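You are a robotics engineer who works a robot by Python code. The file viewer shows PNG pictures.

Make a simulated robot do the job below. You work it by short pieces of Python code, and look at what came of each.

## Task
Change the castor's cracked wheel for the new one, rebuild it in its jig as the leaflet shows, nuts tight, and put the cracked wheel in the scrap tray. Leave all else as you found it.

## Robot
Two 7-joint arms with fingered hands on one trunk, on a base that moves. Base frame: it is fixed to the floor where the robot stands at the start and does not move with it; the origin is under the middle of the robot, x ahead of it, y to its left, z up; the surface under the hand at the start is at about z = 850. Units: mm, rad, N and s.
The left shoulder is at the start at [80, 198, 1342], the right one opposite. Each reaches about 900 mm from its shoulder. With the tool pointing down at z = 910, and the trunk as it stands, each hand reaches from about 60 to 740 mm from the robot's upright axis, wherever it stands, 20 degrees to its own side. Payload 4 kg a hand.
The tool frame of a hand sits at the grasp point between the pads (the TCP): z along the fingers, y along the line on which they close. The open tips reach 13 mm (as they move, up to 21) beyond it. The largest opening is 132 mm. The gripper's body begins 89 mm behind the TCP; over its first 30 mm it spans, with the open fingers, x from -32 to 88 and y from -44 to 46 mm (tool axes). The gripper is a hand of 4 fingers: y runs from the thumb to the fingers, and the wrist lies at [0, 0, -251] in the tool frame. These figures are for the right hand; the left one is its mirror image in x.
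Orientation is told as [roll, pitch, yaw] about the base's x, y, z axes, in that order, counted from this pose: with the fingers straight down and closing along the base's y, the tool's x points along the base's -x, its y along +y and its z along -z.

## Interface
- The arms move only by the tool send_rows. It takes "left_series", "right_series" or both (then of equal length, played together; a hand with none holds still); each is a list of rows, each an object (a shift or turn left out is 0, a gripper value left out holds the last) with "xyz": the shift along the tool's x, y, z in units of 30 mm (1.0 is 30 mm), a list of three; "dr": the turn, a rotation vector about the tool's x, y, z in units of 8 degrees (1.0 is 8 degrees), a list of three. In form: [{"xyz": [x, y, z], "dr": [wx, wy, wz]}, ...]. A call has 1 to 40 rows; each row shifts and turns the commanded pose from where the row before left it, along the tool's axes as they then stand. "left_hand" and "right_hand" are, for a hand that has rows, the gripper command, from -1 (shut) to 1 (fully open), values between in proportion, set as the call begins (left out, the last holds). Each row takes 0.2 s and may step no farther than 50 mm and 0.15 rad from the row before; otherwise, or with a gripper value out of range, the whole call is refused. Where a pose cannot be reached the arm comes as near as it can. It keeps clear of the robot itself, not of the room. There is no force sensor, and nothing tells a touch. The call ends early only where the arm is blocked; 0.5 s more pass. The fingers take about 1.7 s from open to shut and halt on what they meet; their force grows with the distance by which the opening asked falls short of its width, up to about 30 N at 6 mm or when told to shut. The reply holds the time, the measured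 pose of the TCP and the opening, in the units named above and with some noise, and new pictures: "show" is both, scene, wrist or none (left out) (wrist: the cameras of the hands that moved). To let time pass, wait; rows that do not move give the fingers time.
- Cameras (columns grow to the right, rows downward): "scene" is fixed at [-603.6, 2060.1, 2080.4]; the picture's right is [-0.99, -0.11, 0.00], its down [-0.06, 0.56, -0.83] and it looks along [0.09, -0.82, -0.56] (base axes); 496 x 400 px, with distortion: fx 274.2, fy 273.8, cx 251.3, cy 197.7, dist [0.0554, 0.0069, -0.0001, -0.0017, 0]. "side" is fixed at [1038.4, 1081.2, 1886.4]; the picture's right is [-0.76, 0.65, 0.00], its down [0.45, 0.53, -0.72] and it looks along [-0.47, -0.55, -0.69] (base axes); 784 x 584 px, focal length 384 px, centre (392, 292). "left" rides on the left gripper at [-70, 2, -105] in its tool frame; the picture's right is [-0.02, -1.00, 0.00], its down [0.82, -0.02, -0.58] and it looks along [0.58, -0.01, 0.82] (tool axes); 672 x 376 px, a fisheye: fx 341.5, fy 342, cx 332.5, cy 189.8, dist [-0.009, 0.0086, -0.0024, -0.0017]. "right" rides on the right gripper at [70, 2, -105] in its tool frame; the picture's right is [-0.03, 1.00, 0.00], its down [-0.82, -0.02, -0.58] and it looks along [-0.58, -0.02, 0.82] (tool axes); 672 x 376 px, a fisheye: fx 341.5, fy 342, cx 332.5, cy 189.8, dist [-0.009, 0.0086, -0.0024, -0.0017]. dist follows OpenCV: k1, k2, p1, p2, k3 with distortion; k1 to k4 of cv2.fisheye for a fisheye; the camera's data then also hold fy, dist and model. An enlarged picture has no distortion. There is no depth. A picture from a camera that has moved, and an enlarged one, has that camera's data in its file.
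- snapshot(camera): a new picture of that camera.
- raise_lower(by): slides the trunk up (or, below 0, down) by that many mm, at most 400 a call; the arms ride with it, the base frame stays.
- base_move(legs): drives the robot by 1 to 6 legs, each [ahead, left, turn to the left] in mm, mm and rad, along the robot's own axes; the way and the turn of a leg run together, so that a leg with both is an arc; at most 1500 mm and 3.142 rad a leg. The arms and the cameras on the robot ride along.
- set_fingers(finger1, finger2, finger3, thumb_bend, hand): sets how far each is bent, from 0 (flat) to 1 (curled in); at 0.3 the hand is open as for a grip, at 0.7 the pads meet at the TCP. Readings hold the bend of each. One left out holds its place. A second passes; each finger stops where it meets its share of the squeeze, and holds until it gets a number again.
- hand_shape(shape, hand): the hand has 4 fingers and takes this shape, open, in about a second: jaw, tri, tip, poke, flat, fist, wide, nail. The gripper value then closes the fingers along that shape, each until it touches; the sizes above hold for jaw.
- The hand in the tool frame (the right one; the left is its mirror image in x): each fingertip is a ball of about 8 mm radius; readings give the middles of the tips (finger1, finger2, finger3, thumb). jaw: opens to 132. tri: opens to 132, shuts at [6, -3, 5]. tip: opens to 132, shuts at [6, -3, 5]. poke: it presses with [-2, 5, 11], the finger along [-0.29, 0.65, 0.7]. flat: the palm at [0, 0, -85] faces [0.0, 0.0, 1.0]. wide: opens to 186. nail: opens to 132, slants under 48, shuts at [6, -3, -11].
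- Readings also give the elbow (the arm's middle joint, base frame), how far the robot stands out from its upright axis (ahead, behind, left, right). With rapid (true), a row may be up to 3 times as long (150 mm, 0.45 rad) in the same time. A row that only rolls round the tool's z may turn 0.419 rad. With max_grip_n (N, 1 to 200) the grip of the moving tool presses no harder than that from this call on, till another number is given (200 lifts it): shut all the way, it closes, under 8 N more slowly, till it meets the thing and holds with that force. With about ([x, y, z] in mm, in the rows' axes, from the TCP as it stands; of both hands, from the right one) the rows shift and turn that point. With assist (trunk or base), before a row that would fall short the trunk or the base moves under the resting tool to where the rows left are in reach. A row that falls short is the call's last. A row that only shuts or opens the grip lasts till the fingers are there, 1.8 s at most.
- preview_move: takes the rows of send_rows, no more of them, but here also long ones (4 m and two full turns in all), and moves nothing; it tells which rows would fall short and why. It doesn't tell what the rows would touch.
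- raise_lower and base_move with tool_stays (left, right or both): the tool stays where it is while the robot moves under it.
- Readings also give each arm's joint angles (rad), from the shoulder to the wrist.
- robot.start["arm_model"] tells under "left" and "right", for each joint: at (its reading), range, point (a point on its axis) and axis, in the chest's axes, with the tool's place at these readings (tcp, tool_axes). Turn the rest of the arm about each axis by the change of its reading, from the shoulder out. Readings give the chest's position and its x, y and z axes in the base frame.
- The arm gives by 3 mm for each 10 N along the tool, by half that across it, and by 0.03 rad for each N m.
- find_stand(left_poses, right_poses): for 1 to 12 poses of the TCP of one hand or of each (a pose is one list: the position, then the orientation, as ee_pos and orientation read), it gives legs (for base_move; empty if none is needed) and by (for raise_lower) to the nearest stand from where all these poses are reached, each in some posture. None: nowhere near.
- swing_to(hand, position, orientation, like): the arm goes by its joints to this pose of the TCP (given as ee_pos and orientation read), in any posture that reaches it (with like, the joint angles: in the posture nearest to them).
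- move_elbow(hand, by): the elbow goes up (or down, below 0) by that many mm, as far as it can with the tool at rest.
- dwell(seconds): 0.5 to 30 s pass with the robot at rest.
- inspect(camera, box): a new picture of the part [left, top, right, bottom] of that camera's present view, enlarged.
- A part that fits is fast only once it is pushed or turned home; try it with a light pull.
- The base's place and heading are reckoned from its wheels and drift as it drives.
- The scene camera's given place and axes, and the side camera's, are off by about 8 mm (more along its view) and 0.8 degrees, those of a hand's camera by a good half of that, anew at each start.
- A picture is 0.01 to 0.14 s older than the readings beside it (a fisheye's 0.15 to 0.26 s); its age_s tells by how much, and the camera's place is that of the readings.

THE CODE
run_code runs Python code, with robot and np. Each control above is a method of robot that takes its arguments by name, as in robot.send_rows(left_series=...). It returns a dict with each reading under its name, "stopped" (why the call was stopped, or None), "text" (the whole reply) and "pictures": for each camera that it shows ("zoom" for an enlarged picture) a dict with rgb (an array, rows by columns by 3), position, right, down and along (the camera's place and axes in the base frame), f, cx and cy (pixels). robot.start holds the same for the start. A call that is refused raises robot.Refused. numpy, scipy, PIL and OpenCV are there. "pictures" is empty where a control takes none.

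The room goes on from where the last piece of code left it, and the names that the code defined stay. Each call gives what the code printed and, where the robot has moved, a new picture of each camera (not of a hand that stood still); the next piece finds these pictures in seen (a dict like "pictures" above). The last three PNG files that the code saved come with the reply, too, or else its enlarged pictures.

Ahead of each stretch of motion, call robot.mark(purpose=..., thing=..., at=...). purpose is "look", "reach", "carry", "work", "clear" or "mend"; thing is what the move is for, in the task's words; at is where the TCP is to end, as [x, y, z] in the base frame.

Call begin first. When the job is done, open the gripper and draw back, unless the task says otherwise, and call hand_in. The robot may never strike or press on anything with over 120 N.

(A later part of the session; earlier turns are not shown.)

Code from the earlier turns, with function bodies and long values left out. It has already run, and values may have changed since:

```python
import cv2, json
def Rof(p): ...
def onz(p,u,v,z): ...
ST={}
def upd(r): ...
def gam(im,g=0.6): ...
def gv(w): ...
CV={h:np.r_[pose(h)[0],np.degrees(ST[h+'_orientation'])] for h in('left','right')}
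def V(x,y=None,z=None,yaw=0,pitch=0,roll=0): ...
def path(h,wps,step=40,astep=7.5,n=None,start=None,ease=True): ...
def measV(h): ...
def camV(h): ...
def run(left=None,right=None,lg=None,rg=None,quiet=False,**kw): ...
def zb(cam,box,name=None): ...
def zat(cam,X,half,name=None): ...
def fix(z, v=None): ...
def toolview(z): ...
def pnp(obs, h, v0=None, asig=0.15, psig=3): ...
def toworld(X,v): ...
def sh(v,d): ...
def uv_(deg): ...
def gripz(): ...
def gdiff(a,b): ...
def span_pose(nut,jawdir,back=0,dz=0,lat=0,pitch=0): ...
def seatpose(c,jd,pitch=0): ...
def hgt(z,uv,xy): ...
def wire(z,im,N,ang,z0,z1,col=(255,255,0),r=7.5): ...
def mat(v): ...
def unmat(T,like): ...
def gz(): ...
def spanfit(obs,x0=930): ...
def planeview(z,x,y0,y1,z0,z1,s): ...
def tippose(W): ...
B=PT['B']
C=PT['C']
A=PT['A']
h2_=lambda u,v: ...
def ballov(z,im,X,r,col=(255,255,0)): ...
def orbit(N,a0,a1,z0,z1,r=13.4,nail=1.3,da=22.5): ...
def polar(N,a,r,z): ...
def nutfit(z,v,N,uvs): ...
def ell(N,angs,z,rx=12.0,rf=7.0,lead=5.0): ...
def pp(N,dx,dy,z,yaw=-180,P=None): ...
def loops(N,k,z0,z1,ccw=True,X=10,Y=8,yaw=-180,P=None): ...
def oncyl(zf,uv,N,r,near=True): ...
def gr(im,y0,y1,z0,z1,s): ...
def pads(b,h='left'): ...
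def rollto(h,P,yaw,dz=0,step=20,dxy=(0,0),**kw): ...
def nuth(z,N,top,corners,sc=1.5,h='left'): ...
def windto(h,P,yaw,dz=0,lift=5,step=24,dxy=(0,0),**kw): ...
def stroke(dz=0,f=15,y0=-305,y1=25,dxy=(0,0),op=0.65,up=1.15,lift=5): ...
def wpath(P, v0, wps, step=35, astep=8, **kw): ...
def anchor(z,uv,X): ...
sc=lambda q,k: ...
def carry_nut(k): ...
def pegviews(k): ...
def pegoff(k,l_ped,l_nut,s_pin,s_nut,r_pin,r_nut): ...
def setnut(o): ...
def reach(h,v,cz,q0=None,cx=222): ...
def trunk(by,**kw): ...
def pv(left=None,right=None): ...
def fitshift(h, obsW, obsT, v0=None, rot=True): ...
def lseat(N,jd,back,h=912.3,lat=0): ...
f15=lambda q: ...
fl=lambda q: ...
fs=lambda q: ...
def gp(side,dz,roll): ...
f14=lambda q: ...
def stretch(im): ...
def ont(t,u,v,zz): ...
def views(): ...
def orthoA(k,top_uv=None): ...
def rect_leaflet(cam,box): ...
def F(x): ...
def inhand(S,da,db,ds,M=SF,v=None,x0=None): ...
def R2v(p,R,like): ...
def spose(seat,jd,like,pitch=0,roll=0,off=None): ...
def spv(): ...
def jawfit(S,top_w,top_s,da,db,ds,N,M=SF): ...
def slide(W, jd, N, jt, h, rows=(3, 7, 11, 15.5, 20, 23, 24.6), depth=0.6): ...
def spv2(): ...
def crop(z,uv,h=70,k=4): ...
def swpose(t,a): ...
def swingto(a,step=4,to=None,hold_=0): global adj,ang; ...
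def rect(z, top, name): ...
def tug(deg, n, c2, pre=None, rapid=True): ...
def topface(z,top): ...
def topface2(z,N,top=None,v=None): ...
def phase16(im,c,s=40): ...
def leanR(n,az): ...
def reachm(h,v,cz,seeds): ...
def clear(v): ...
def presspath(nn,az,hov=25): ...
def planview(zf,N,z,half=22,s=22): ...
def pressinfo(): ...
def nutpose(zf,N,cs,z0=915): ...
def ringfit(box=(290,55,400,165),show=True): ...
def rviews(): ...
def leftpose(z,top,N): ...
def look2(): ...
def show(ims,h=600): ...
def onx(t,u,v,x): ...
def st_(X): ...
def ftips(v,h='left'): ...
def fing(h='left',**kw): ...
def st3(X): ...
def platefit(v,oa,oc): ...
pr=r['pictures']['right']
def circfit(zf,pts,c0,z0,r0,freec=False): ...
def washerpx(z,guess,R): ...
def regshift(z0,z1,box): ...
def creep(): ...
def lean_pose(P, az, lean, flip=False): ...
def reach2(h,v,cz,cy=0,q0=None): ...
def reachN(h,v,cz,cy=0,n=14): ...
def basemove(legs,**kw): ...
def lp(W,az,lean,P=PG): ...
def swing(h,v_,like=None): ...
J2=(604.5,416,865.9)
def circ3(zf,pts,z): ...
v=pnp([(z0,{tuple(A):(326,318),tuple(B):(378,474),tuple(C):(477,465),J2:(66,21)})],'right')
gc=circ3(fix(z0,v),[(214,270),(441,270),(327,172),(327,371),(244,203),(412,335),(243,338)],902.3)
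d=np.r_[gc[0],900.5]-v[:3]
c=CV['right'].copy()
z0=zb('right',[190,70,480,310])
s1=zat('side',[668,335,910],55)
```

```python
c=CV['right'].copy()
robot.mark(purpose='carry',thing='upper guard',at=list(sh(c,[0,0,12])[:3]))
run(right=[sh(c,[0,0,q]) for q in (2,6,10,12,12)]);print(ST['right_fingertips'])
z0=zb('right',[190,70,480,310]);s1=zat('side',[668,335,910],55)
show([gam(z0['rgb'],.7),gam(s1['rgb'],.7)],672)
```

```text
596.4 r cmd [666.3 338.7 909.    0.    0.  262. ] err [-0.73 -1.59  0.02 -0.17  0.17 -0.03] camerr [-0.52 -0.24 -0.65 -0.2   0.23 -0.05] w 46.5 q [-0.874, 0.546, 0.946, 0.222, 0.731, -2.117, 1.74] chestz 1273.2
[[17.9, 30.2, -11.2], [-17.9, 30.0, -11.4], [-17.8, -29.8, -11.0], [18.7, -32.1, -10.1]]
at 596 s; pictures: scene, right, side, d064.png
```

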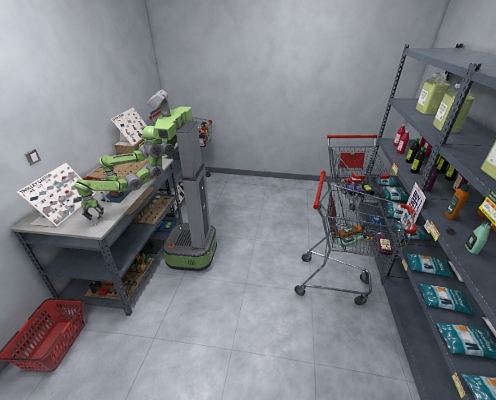

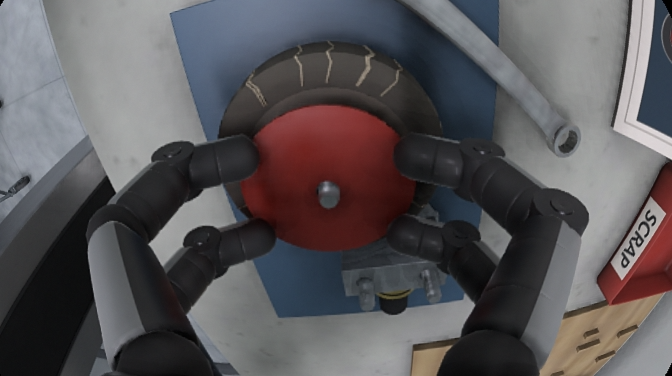

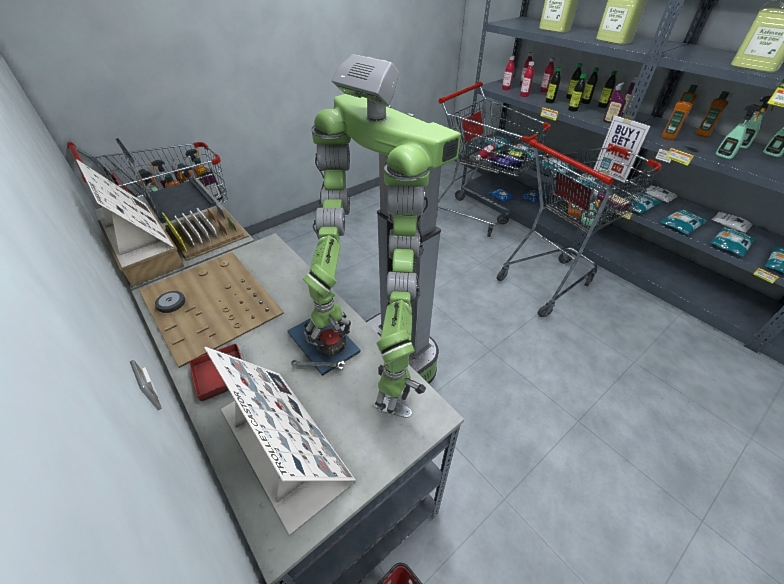

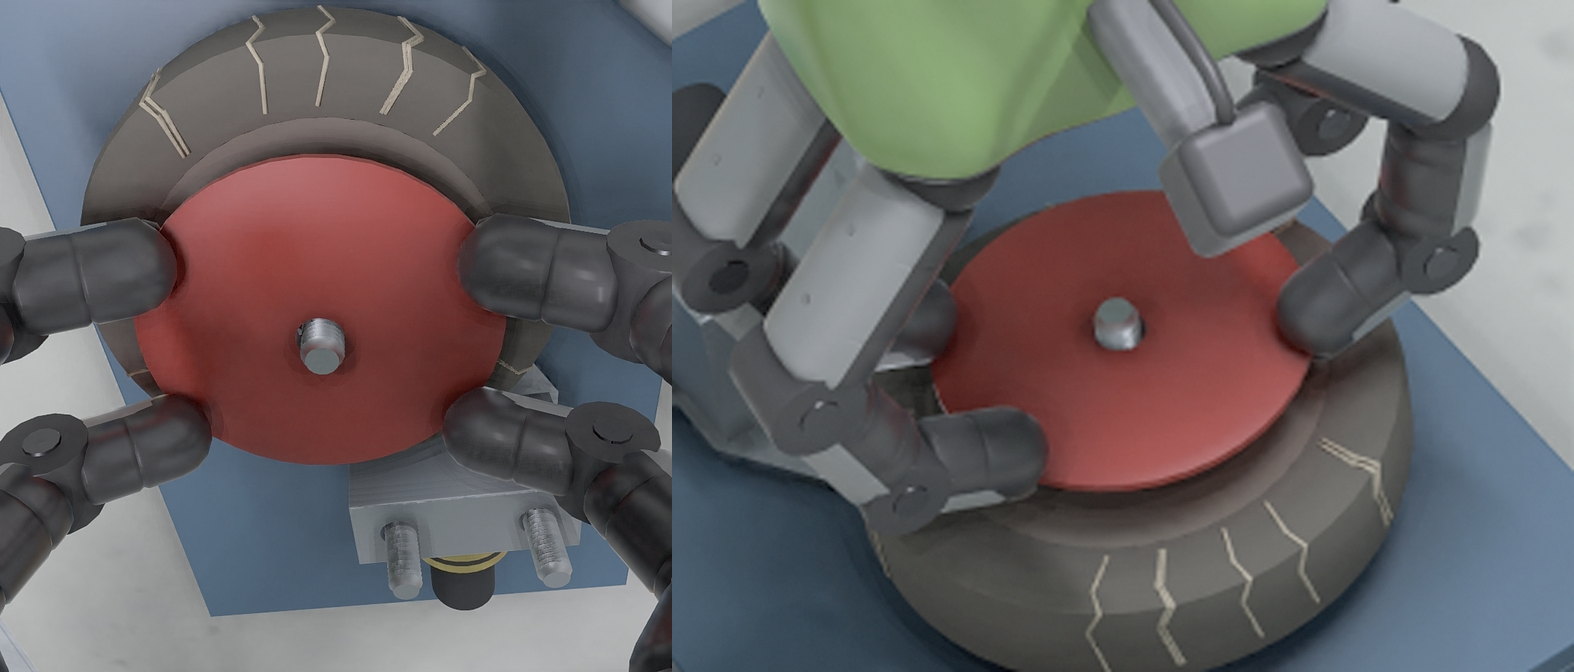

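```python
GREF=dict(z0=z0,cv=CV['right'].copy(),tips=ST['right_fingertips'])
c=CV['right'].copy()
tg=V(757,-245,900,262)
robot.mark(purpose='carry',thing='upper guard',at=[757,-322,868])
p=[sh(c,[0,0,5]),sh(c,[0,0,13])]+path('right',[sh(c,[2,-8,32]),V(700,220,955,262),V(745,-60,940,262),tg],step=42,start=sh(c,[0,0,13]));print(len(p),pv(right=p))
run(right=p+[p[-1]]*2);print(ST['right_fingertips'])
z0=zb('right',[190,70,480,376]);s1=zat('side',[757,-290,875],70);s2=zat('side',[668,335,905],45)
show([gam(z0['rgb'],.7),gam(s1['rgb'],.7)],672);show([gam(s2['rgb'],.7)],800)
```

```text
every row is in reach
18 True
601.2 r cmd [ 757. -245.  900.    0.    0.  262.] err [-1.9  -4.2   1.4  -0.17  0.   -0.03] camerr [-3.23 -4.85  2.53 -0.12 -0.02  0.01] w 46.7 q [0.323, 0.003, 1.4, 0.417, 0.84, -2.297, 0.654] chestz 1273.7
[[17.9, 30.2, -11.2], [-17.9, 30.0, -11.4], [-17.8, -29.8, -11.0], [18.3, -31.3, -10.1]]
at 601 s; pictures: scene, right, side, d065.png, d066.png
```

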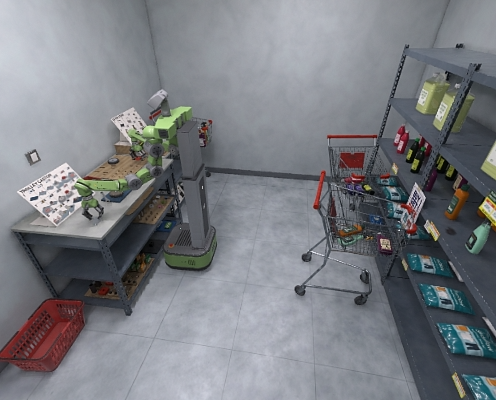

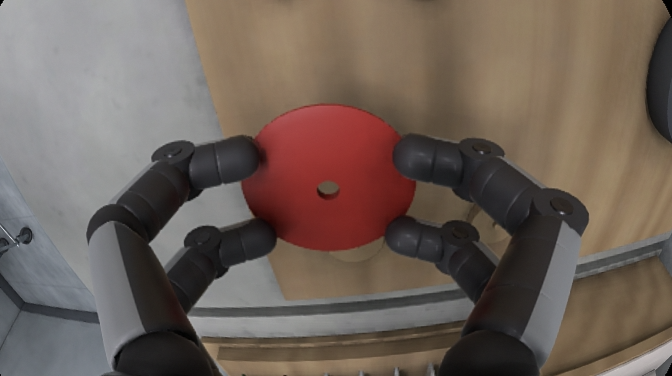

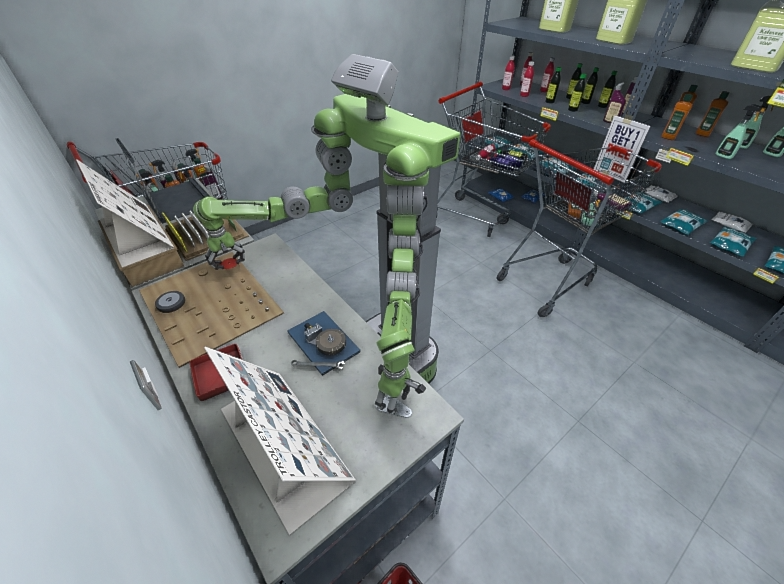

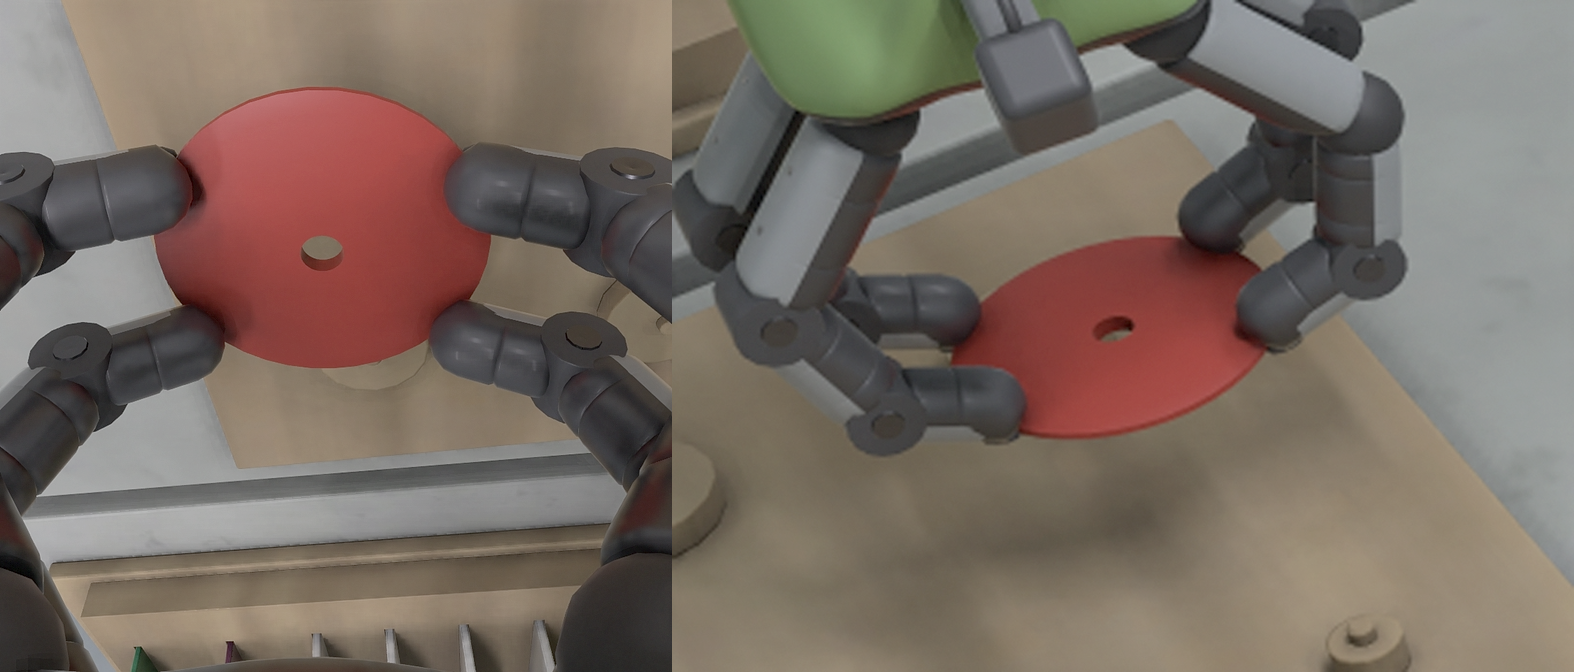

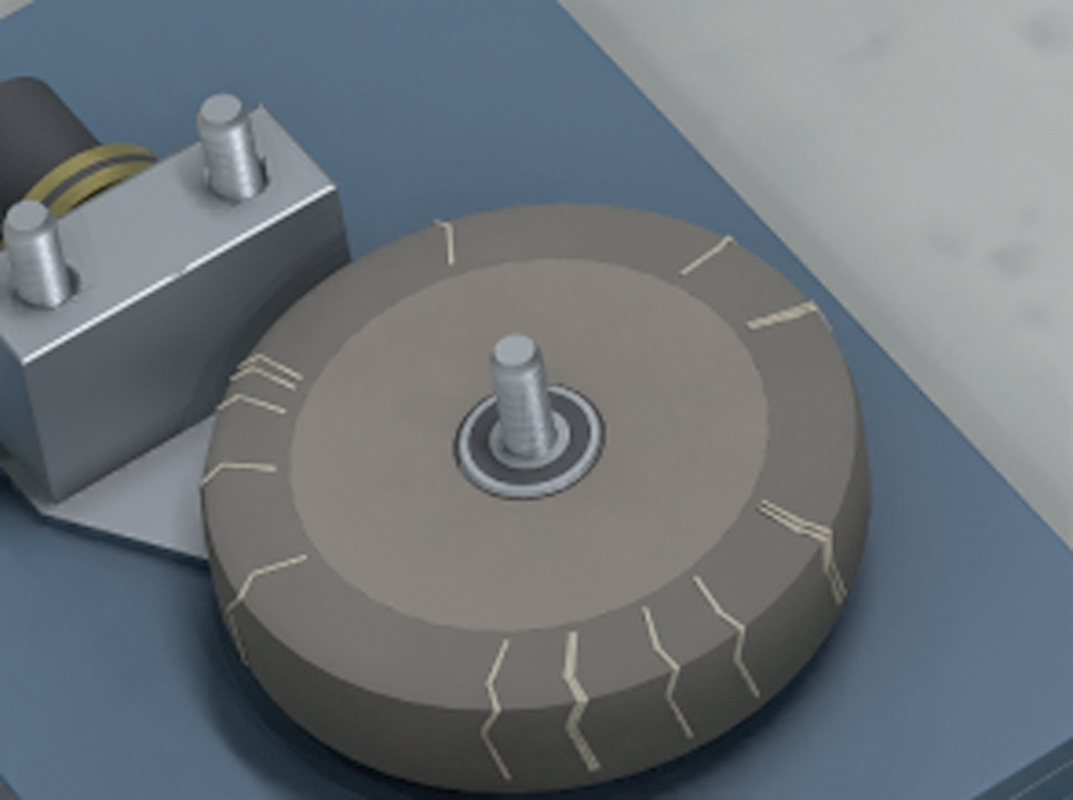

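```python
def rawray(p,u,v):
    K=np.array([[p['f'],0,p['cx']],[0,p.get('fy',p['f']),p['cy']],[0,0,1.]]);n=cv2.fisheye.undistortPoints(np.array([[[u,v]]],float),K,np.array(p['dist'],float)[:4]).ravel()
    d=Rof(p).T@np.r_[n,1];return d/np.linalg.norm(d)
prf=dict(pr);prf['cam']='right';prf=fix(prf)
def rawz(p,u,v,z): d=rawray(p,u,v);return p['position']+d*(z-p['position'][2])/d[2]
pin=rawz(prf,488/2-.25,218/2-.25,870);pin2=rawz(prf,335/2-.25,324/2-.25,870)
P=np.array([rawz(prf,u/2-.25,v/2-.25,866) for u,v in [(447,213),(538,213),(492,168),(492,258)]]);print(pin.round(1),pin2.round(1),P.round(1))
zp=zb('right',[310,222,400,282]);zq=zb('right',[455,190,535,260]);sp2=zat('side',[850,-322,868],40)
show([stretch(zp['rgb']),stretch(zq['rgb']),gam(sp2['rgb'],.7)],520)
```

```text
[ 759.5 -319.2  870. ] [ 847.9 -321.4  870. ] [[ 773.5 -329.4  866. ]
 [ 743.9 -309.2  866. ]
 [ 747.6 -333.5  866. ]
 [ 770.6 -304.2  866. ]]
at 601 s; pictures: d067.png
```

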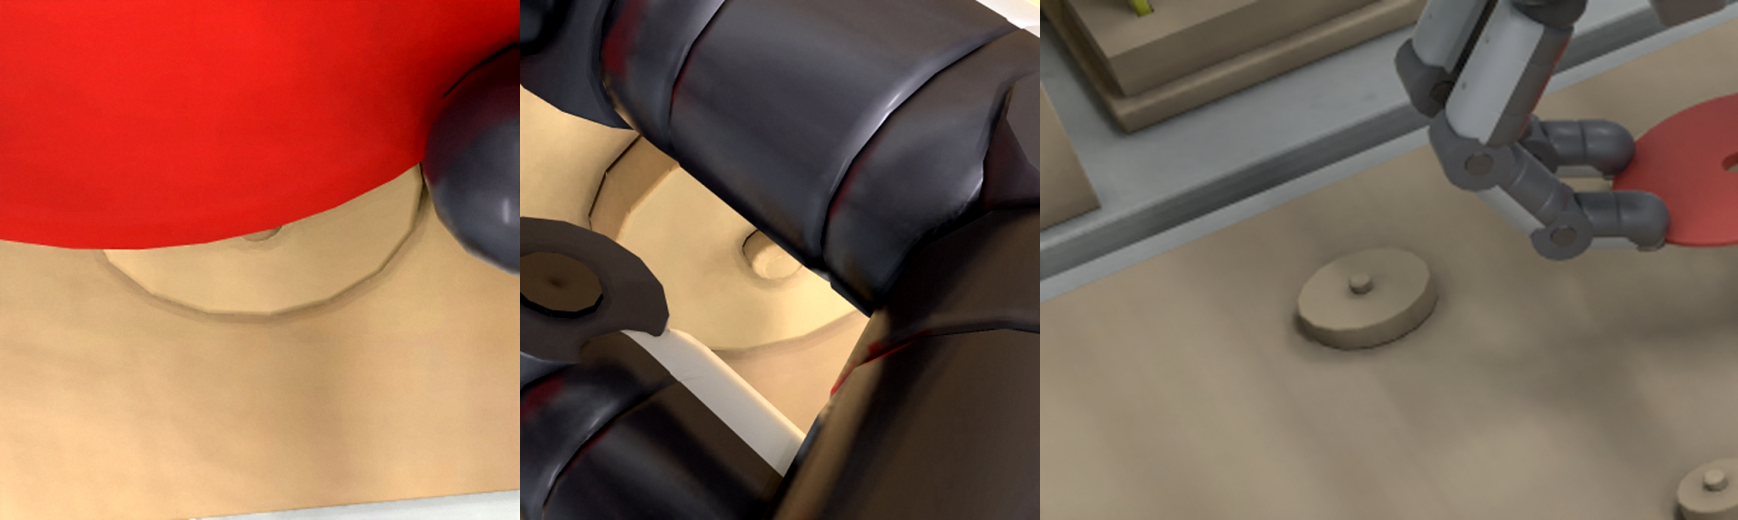

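```python
def bestv(h): return np.r_[(measV(h)[:3]+camV(h)[:3])/2,(measV(h)[3:]+camV(h)[3:])/2]
v=bestv('right');k_=672/520;zf=fix(zp,v)
print(circ3(zf,[np.array(q)*k_ for q in [(104,252),(120,275),(160,299),(215,313),(272,313),(330,300),(380,272),(412,230),(420,185)]],864.8),onz(zf,260*k_,226*k_,868.8))
t=toolview(z0)
def circT(t,pts,z):
    P=np.array([ont(t,*q,z) for q in pts])[:,:2];s=np.linalg.lstsq(np.c_[2*P,np.ones(len(P))],(P**2).sum(1),rcond=None)[0];return s[:2].round(2),np.sqrt(s[2]+s[:2]@s[:2]).round(2)
for z in (-7,-5.5,-4): print(z,circT(t,[(155,235),(490,240),(322,90),(322,368),(215,123),(430,123),(255,353),(390,354)],z),ont(t,322,253,z).round(2))
```

```text
(array([ 757.18, -319.93]), np.float64(18.1)) [ 757.8  -319.83  868.8 ]
-7 (array([ 2.75, -0.11]), np.float64(32.97)) [ 1.8  -0.34 -7.  ]
-5.5 (array([ 1.69, -0.15]), np.float64(33.44)) [ 0.72 -0.39 -5.5 ]
-4 (array([ 0.62, -0.2 ]), np.float64(33.92)) [-0.36 -0.44 -4.  ]
at 601 s; pictures: none, as the robot has not moved
```

```python
GH=np.array([0.9,-0.3,-5.0]);c=CV['right'].copy()
d=np.array([757.5,-319.9,874.5])-toworld(GH,v);tg=sh(c,d)
p=path('right',[sh(c,d*[.8,.8,.45]),tg],step=22);run(right=p+[tg]*2)
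zh=zb('right',[295,155,365,225]);s1=zat('side',[757,-320,870],50)
show([stretch(zh['rgb']),gam(s1['rgb'],.7)],672)
```

```text
602.7 r cmd [ 760.2 -316.3  867.5    0.     0.   262. ] err [-1.22 -1.29  0.96 -0.17  0.   -0.03] camerr [-1.44 -3.16  1.65 -0.15  0.02 -0.02] w 46.7 q [0.449, 0.173, 1.162, 0.407, 0.757, -2.168, 0.447] chestz 1273.7
at 603 s; pictures: scene, right, side, d068.png
```

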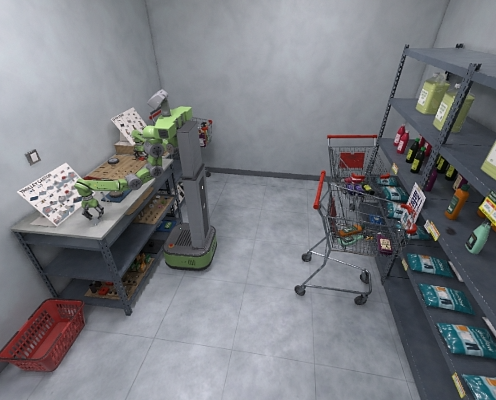

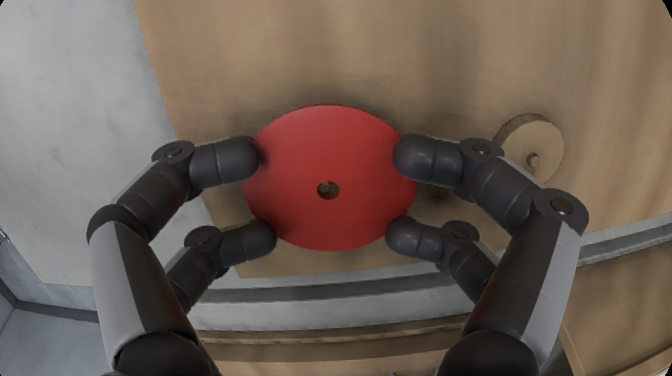

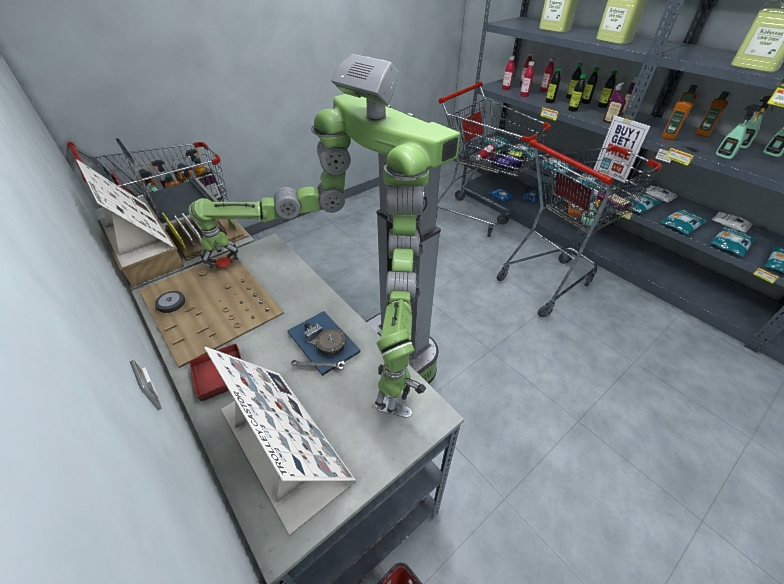

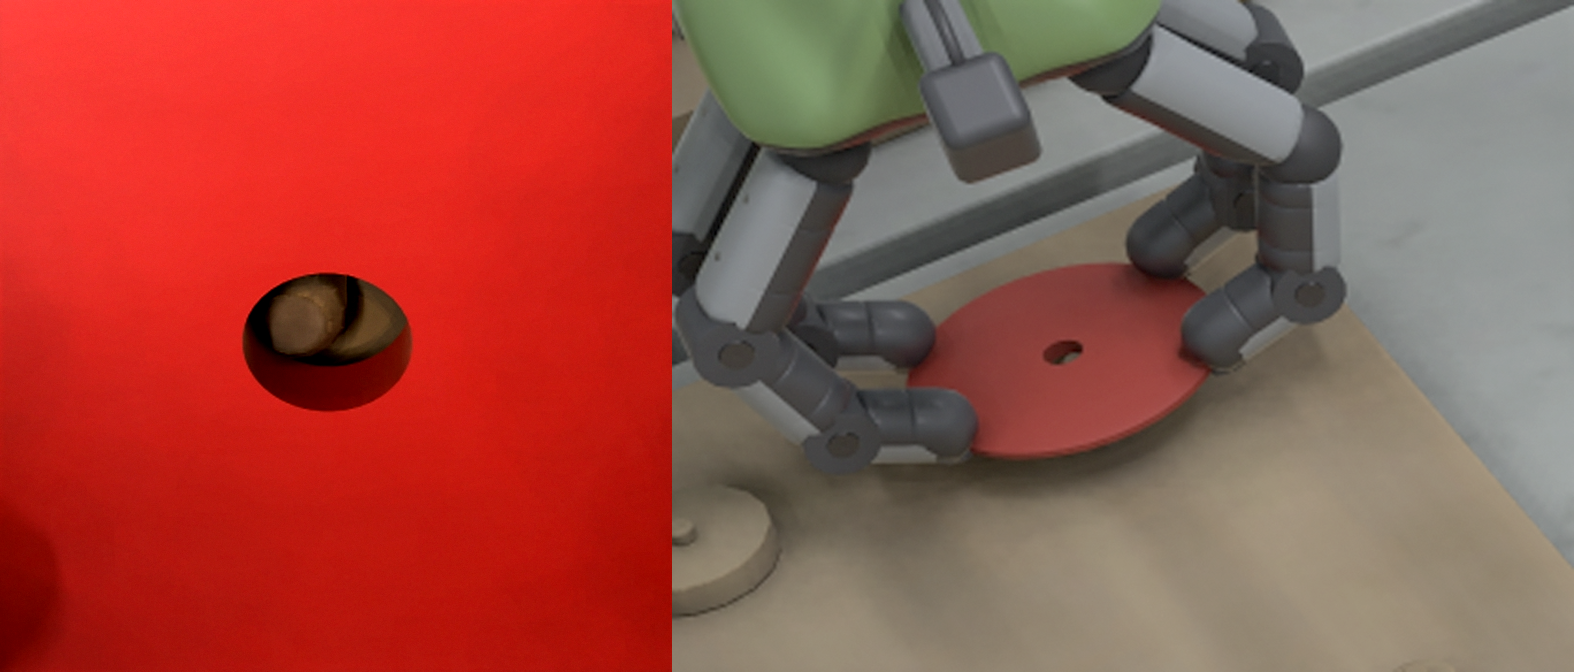

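```python
v=bestv('right');zf=fix(zh,v)
Hh=toworld(GH,v);pin=onz(zf,300,323,868.8);hole=onz(zf,327,342,Hh[2]);d=pin-hole;print(d.round(2),Hh.round(1))
c=CV['right'].copy();dz=868.9-Hh[2]
run(right=[sh(c,[d[0],d[1],-.5]),sh(c,[d[0],d[1],dz*.6]),sh(c,[d[0],d[1],dz]),sh(c,[d[0],d[1],dz])])
zh=zb('right',[295,155,365,225]);s1=zat('side',[757,-320,870],50)
show([stretch(zh['rgb']),gam(s1['rgb'],.7)],672)
```

```text
[-1.91 -2.08 -5.04] [ 758.7 -317.6  873.8]
603.6 r cmd [ 758.3 -318.4  862.6    0.     0.   262. ] err [ 0.29 -0.81  3.11 -0.06  0.   -0.03] camerr [ 0.61 -1.71  3.46 -0.11  0.12  0.01] w 46.7 q [0.45, 0.176, 1.15, 0.41, 0.75, -2.154, 0.435] chestz 1274.0
at 604 s; pictures: scene, right, side, d069.png
```

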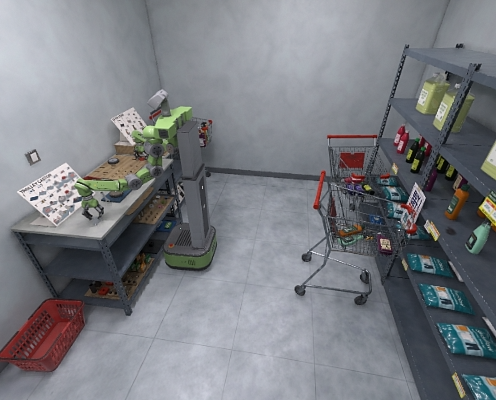

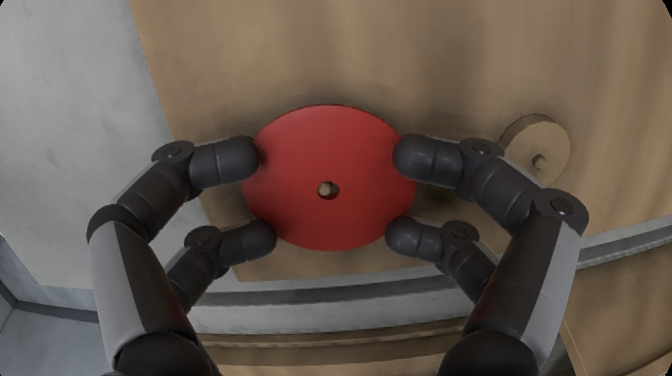

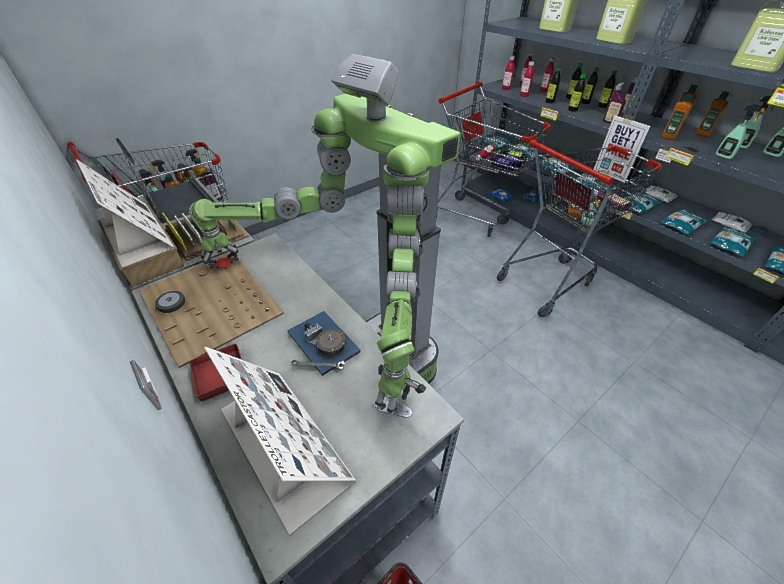

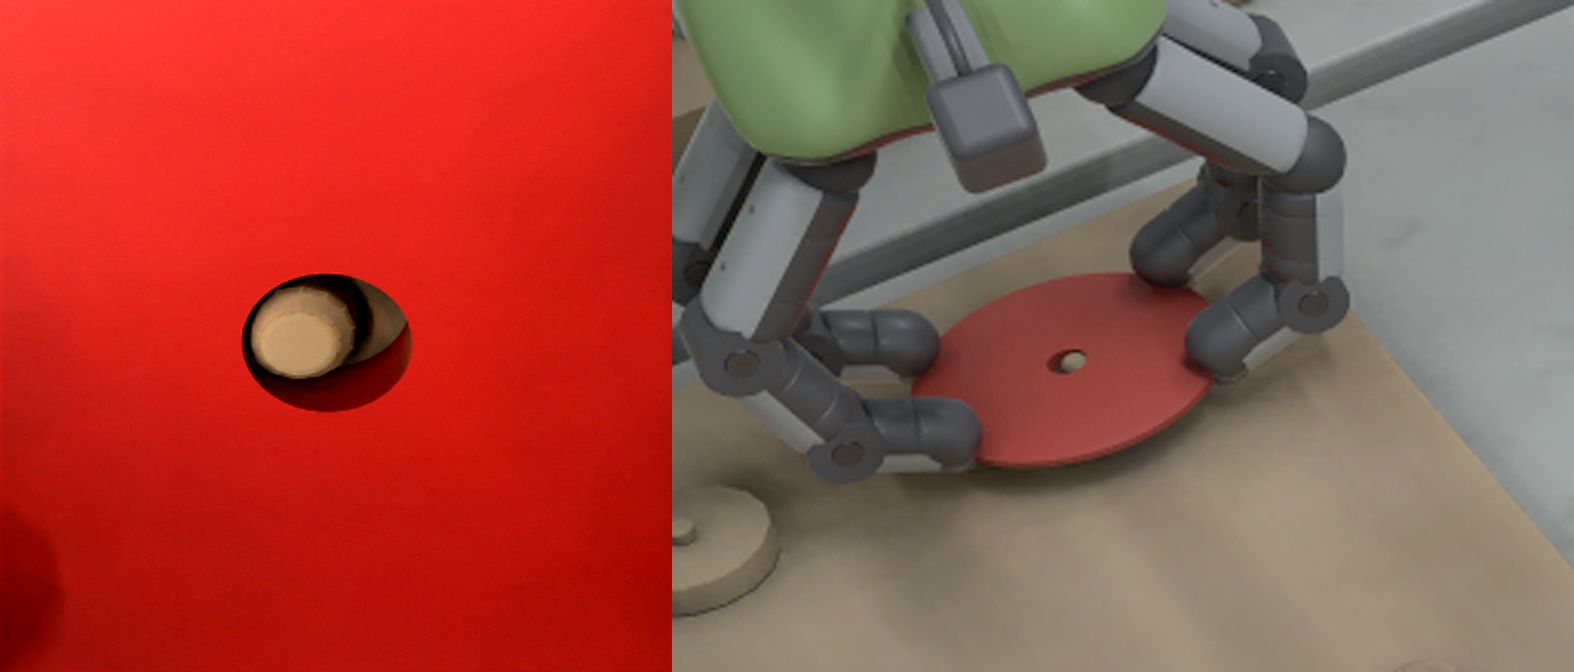

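```python
GPED=dict(cv=CV['right'].copy(),zh=zh,mv=bestv('right'))
c=CV['right'].copy()
robot.mark(purpose='clear',thing='upper guard',at=list(sh(c,[0,0,30])[:3]))
run(right=[sh(c,[0,0,2.5]),sh(c,[0,0,4.5]),sh(c,[0,0,6])],rg=gv(66),quiet=True)
run(right=[sh(c,[0,0,12]),sh(c,[0,0,26]),sh(c,[0,6,44])],quiet=True)
zg=zb('right',[210,20,450,260])
hov=V(666.3,338.7,935,262)
robot.mark(purpose='reach',thing='upper bearing',at=list(hov[:3]))
p=path('right',[V(745,-100,945,262),V(690,240,958,262),hov],step=44)
run(right=p+[hov]*2,rg=gv(38));print(ST['right_fingertips'])
z0=zb('right',[285,85,375,175]);s2=zat('side',[668,335,905],30)
show([gam(zg['rgb'],.7),gam(z0['rgb'],.7)],672)
```

```text
609.8 r cmd [666.3 338.7 935.    0.    0.  262. ] err [-1.2   1.2  -1.3  -0.17 -0.11 -0.03] camerr [-1.37  2.45 -1.   -0.13 -0.08  0.  ] w 37.7 q [-0.88, 0.595, 1.035, 0.079, 0.724, -2.114, 1.742] chestz 1273.3
[[17.9, 27.2, -11.5], [-18.3, 26.9, -11.3], [-17.8, -26.4, -11.2], [17.6, -26.8, -10.7]]
at 610 s; pictures: scene, right, side, d070.png
```

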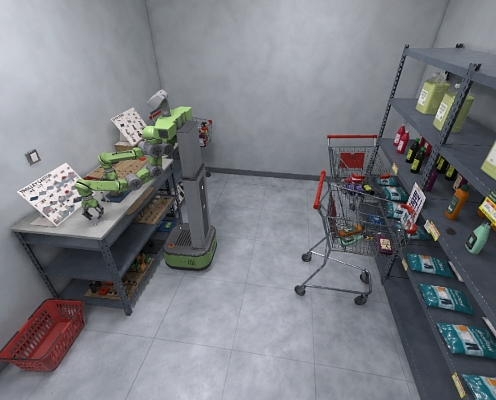

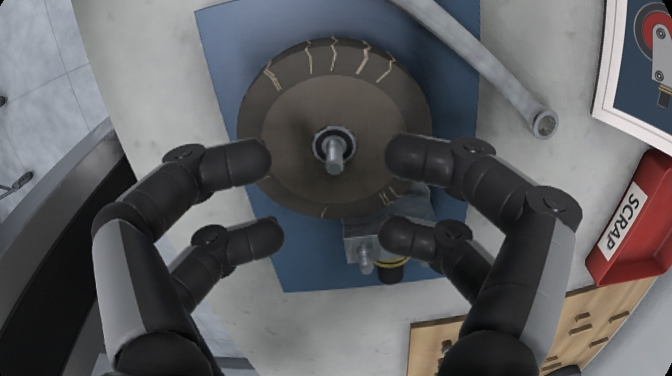

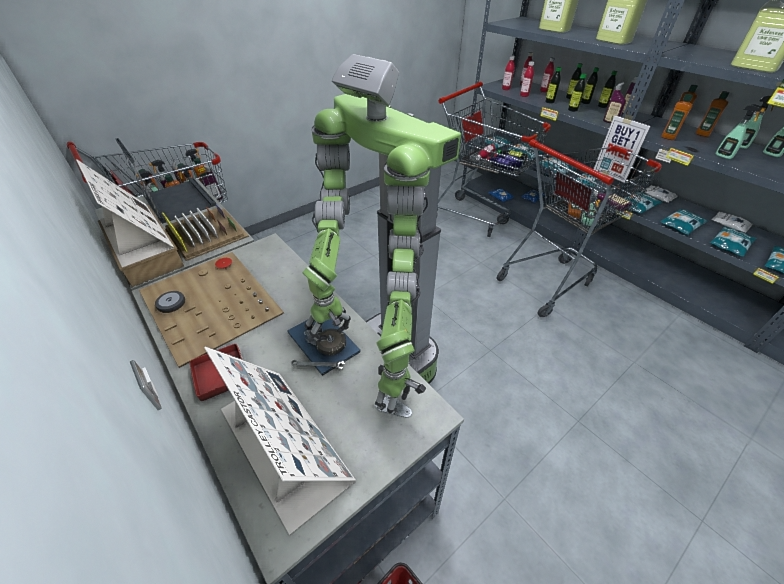

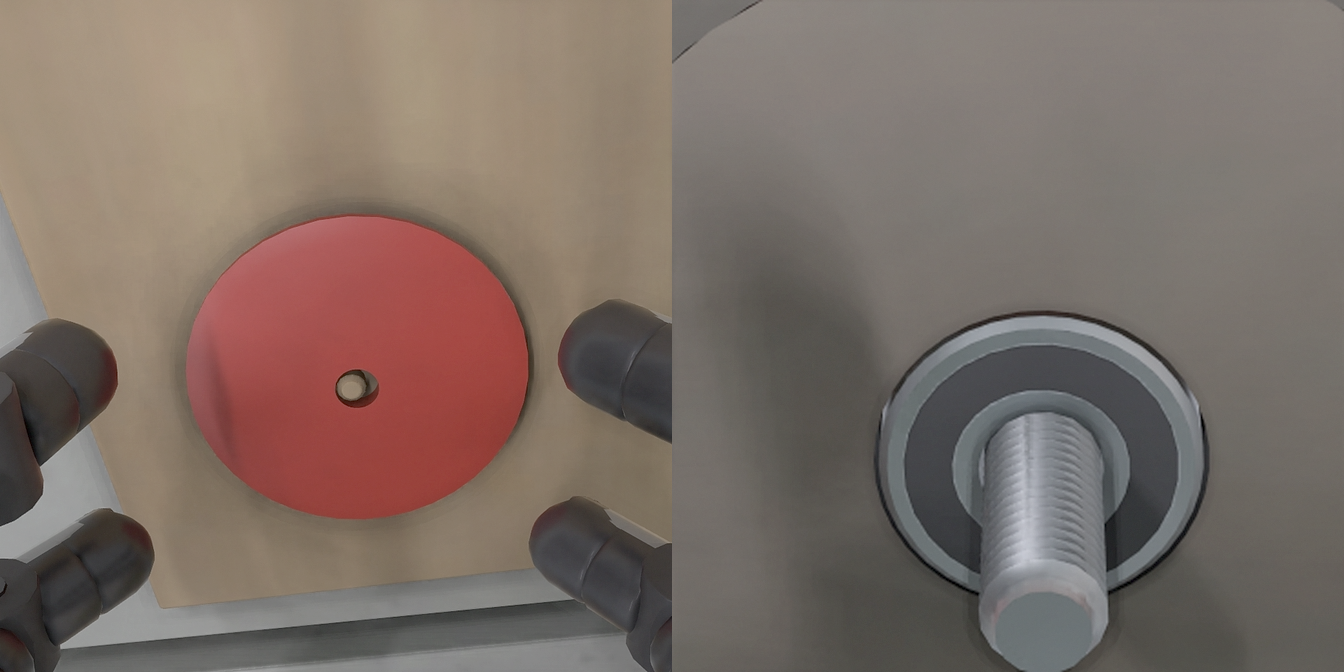

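```python
zA=zb('right',[310,140,360,190]);zB=zb('right',[335,225,415,295]);zJ=zb('right',[172,0,222,44]);zw=zb('right',[220,20,450,240])
show([gam(zA['rgb'],.8),gam(zB['rgb'],.8),gam(zJ['rgb'],.8)],560);show([gam(zw['rgb'],.8)],672)
```

```text
at 610 s; pictures: d071.png, d072.png
```

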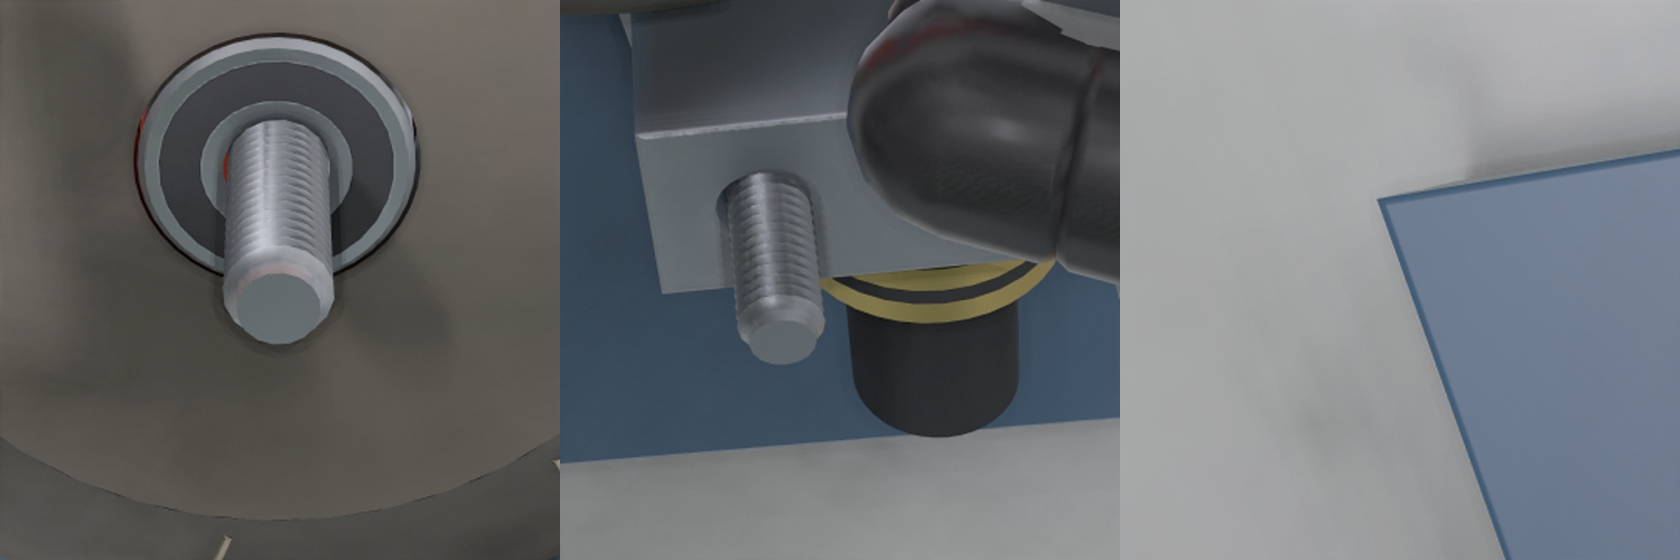

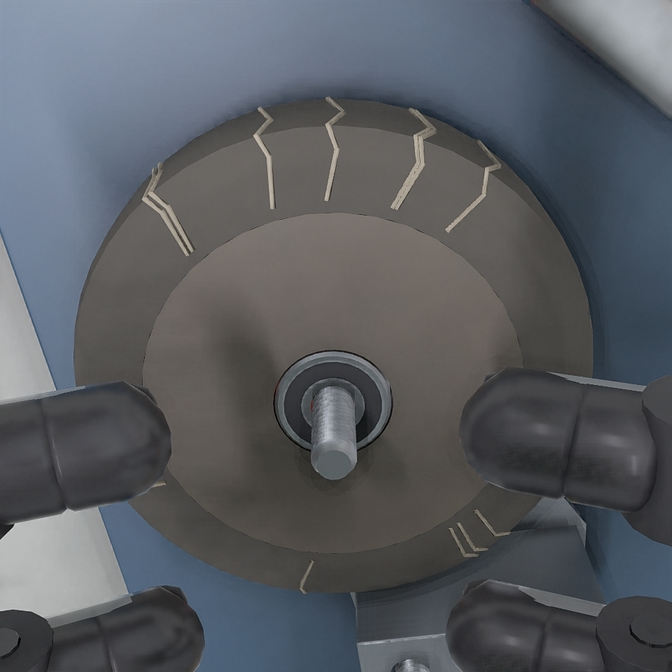

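```python
k_=672/560
v=pnp([(zA,{tuple(A):(279*k_,308*k_)}),(zB,{tuple(B):((783-560)*k_,342*k_)}),(zJ,{J2:((1378-1120)*k_,200*k_)})],'right')
zf=fix(zA,v);zwf=fix(zw,v)
for z in (898,899,900):
    print(z,'seal',circ3(zf,[np.array(q)*k_ for q in [(160,163),(393,163),(277,62),(190,97),(362,95),(200,240),(352,240)]],z),'recess',circ3(zf,[np.array(q)*k_ for q in [(134,160),(420,160),(277,33),(175,72),(380,72),(200,268),(355,264)]],z),'hub',circ3(zwf,[(143,365),(523,365),(333,213),(333,553),(195,268),(470,268),(200,510),(470,508)],z))
print('shoulder',[oncyl(zwf,q,A,49.3) for q in [(329,125),(258,136)]],'bottom',[oncyl(zwf,q,A,49.3) for q in [(333,97),(261,107)]])
```

```text
pnp [664.44 340.98 933.12  -0.13  -0.34 261.87] d [-1.86  2.28 -1.88 -0.13 -0.34 -0.13] res 0.285
898 seal (array([666.02, 338.28]), np.float64(9.11)) recess (array([666.06, 338.47]), np.float64(11.26)) hub (array([666.02, 338.  ]), np.float64(35.92))
899 seal (array([666.11, 338.82]), np.float64(9.04)) recess (array([666.15, 339.01]), np.float64(11.18)) hub (array([666.1 , 338.54]), np.float64(35.68))
900 seal (array([666.2 , 339.36]), np.float64(8.98)) recess (array([666.23, 339.54]), np.float64(11.1)) hub (array([666.19, 339.08]), np.float64(35.43))
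shoulder [(np.float64(903.44), np.float64(81.5)), (np.float64(904.15), np.float64(94.0))] bottom [(np.float64(882.33), np.float64(80.7)), (np.float64(881.89), np.float64(95.2))]
at 610 s; pictures: none, as the robot has not moved
```

```python
off=v-CV['right'];WC=np.array([666.2,338.9,886.5])
PF=np.array([18.,0,5])
W=WC+uv_(82)*11+[0,0,1.0]
tg=lp(W,82,12,PF)-np.r_[-1.2,1.6,-1.2,0,-.2,-.1]
robot.mark(purpose='reach',thing='cracked wheel',at=list(tg[:3]))
r=upd(robot.hand_shape(shape='jaw',hand='right'))
p=path('right',[sh(tg,[0,0,25])*.85+CV['right']*.15,tg],step=14,astep=5)
run(right=p+[tg]*2,rg=gv(120),max_grip_n=30);print(ST['right_fingertips'])
zA=zb('right',[305,150,365,210]);zB=zb('right',[335,280,465,360]);z0=zb('right',[140,0,530,300]);s1=zat('side',[668,335,895],65)
show([gam(zA['rgb'],.8),gam(zB['rgb'],.8)],672);show([gam(z0['rgb'],.8),gam(s1['rgb'],.7)],672)
```

```text
613.3 r cmd [666.3 329.7 889.8   0.   12.2 262.1] err [ 0.36  0.67  0.25  0.06  0.   -0.02] camerr [-0.91  2.32  0.05 -0.03 -0.02  0.02] w 119.5 q [-0.813, 0.225, 1.185, 0.347, 0.745, -1.925, 1.583] chestz 1271.5
[[17.7, 68.0, 5.6], [-18.3, 67.7, 6.5], [-18.2, -67.7, 5.8], [17.4, -67.9, 4.8]]
at 613 s; pictures: scene, right, side, d073.png, d074.png
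```

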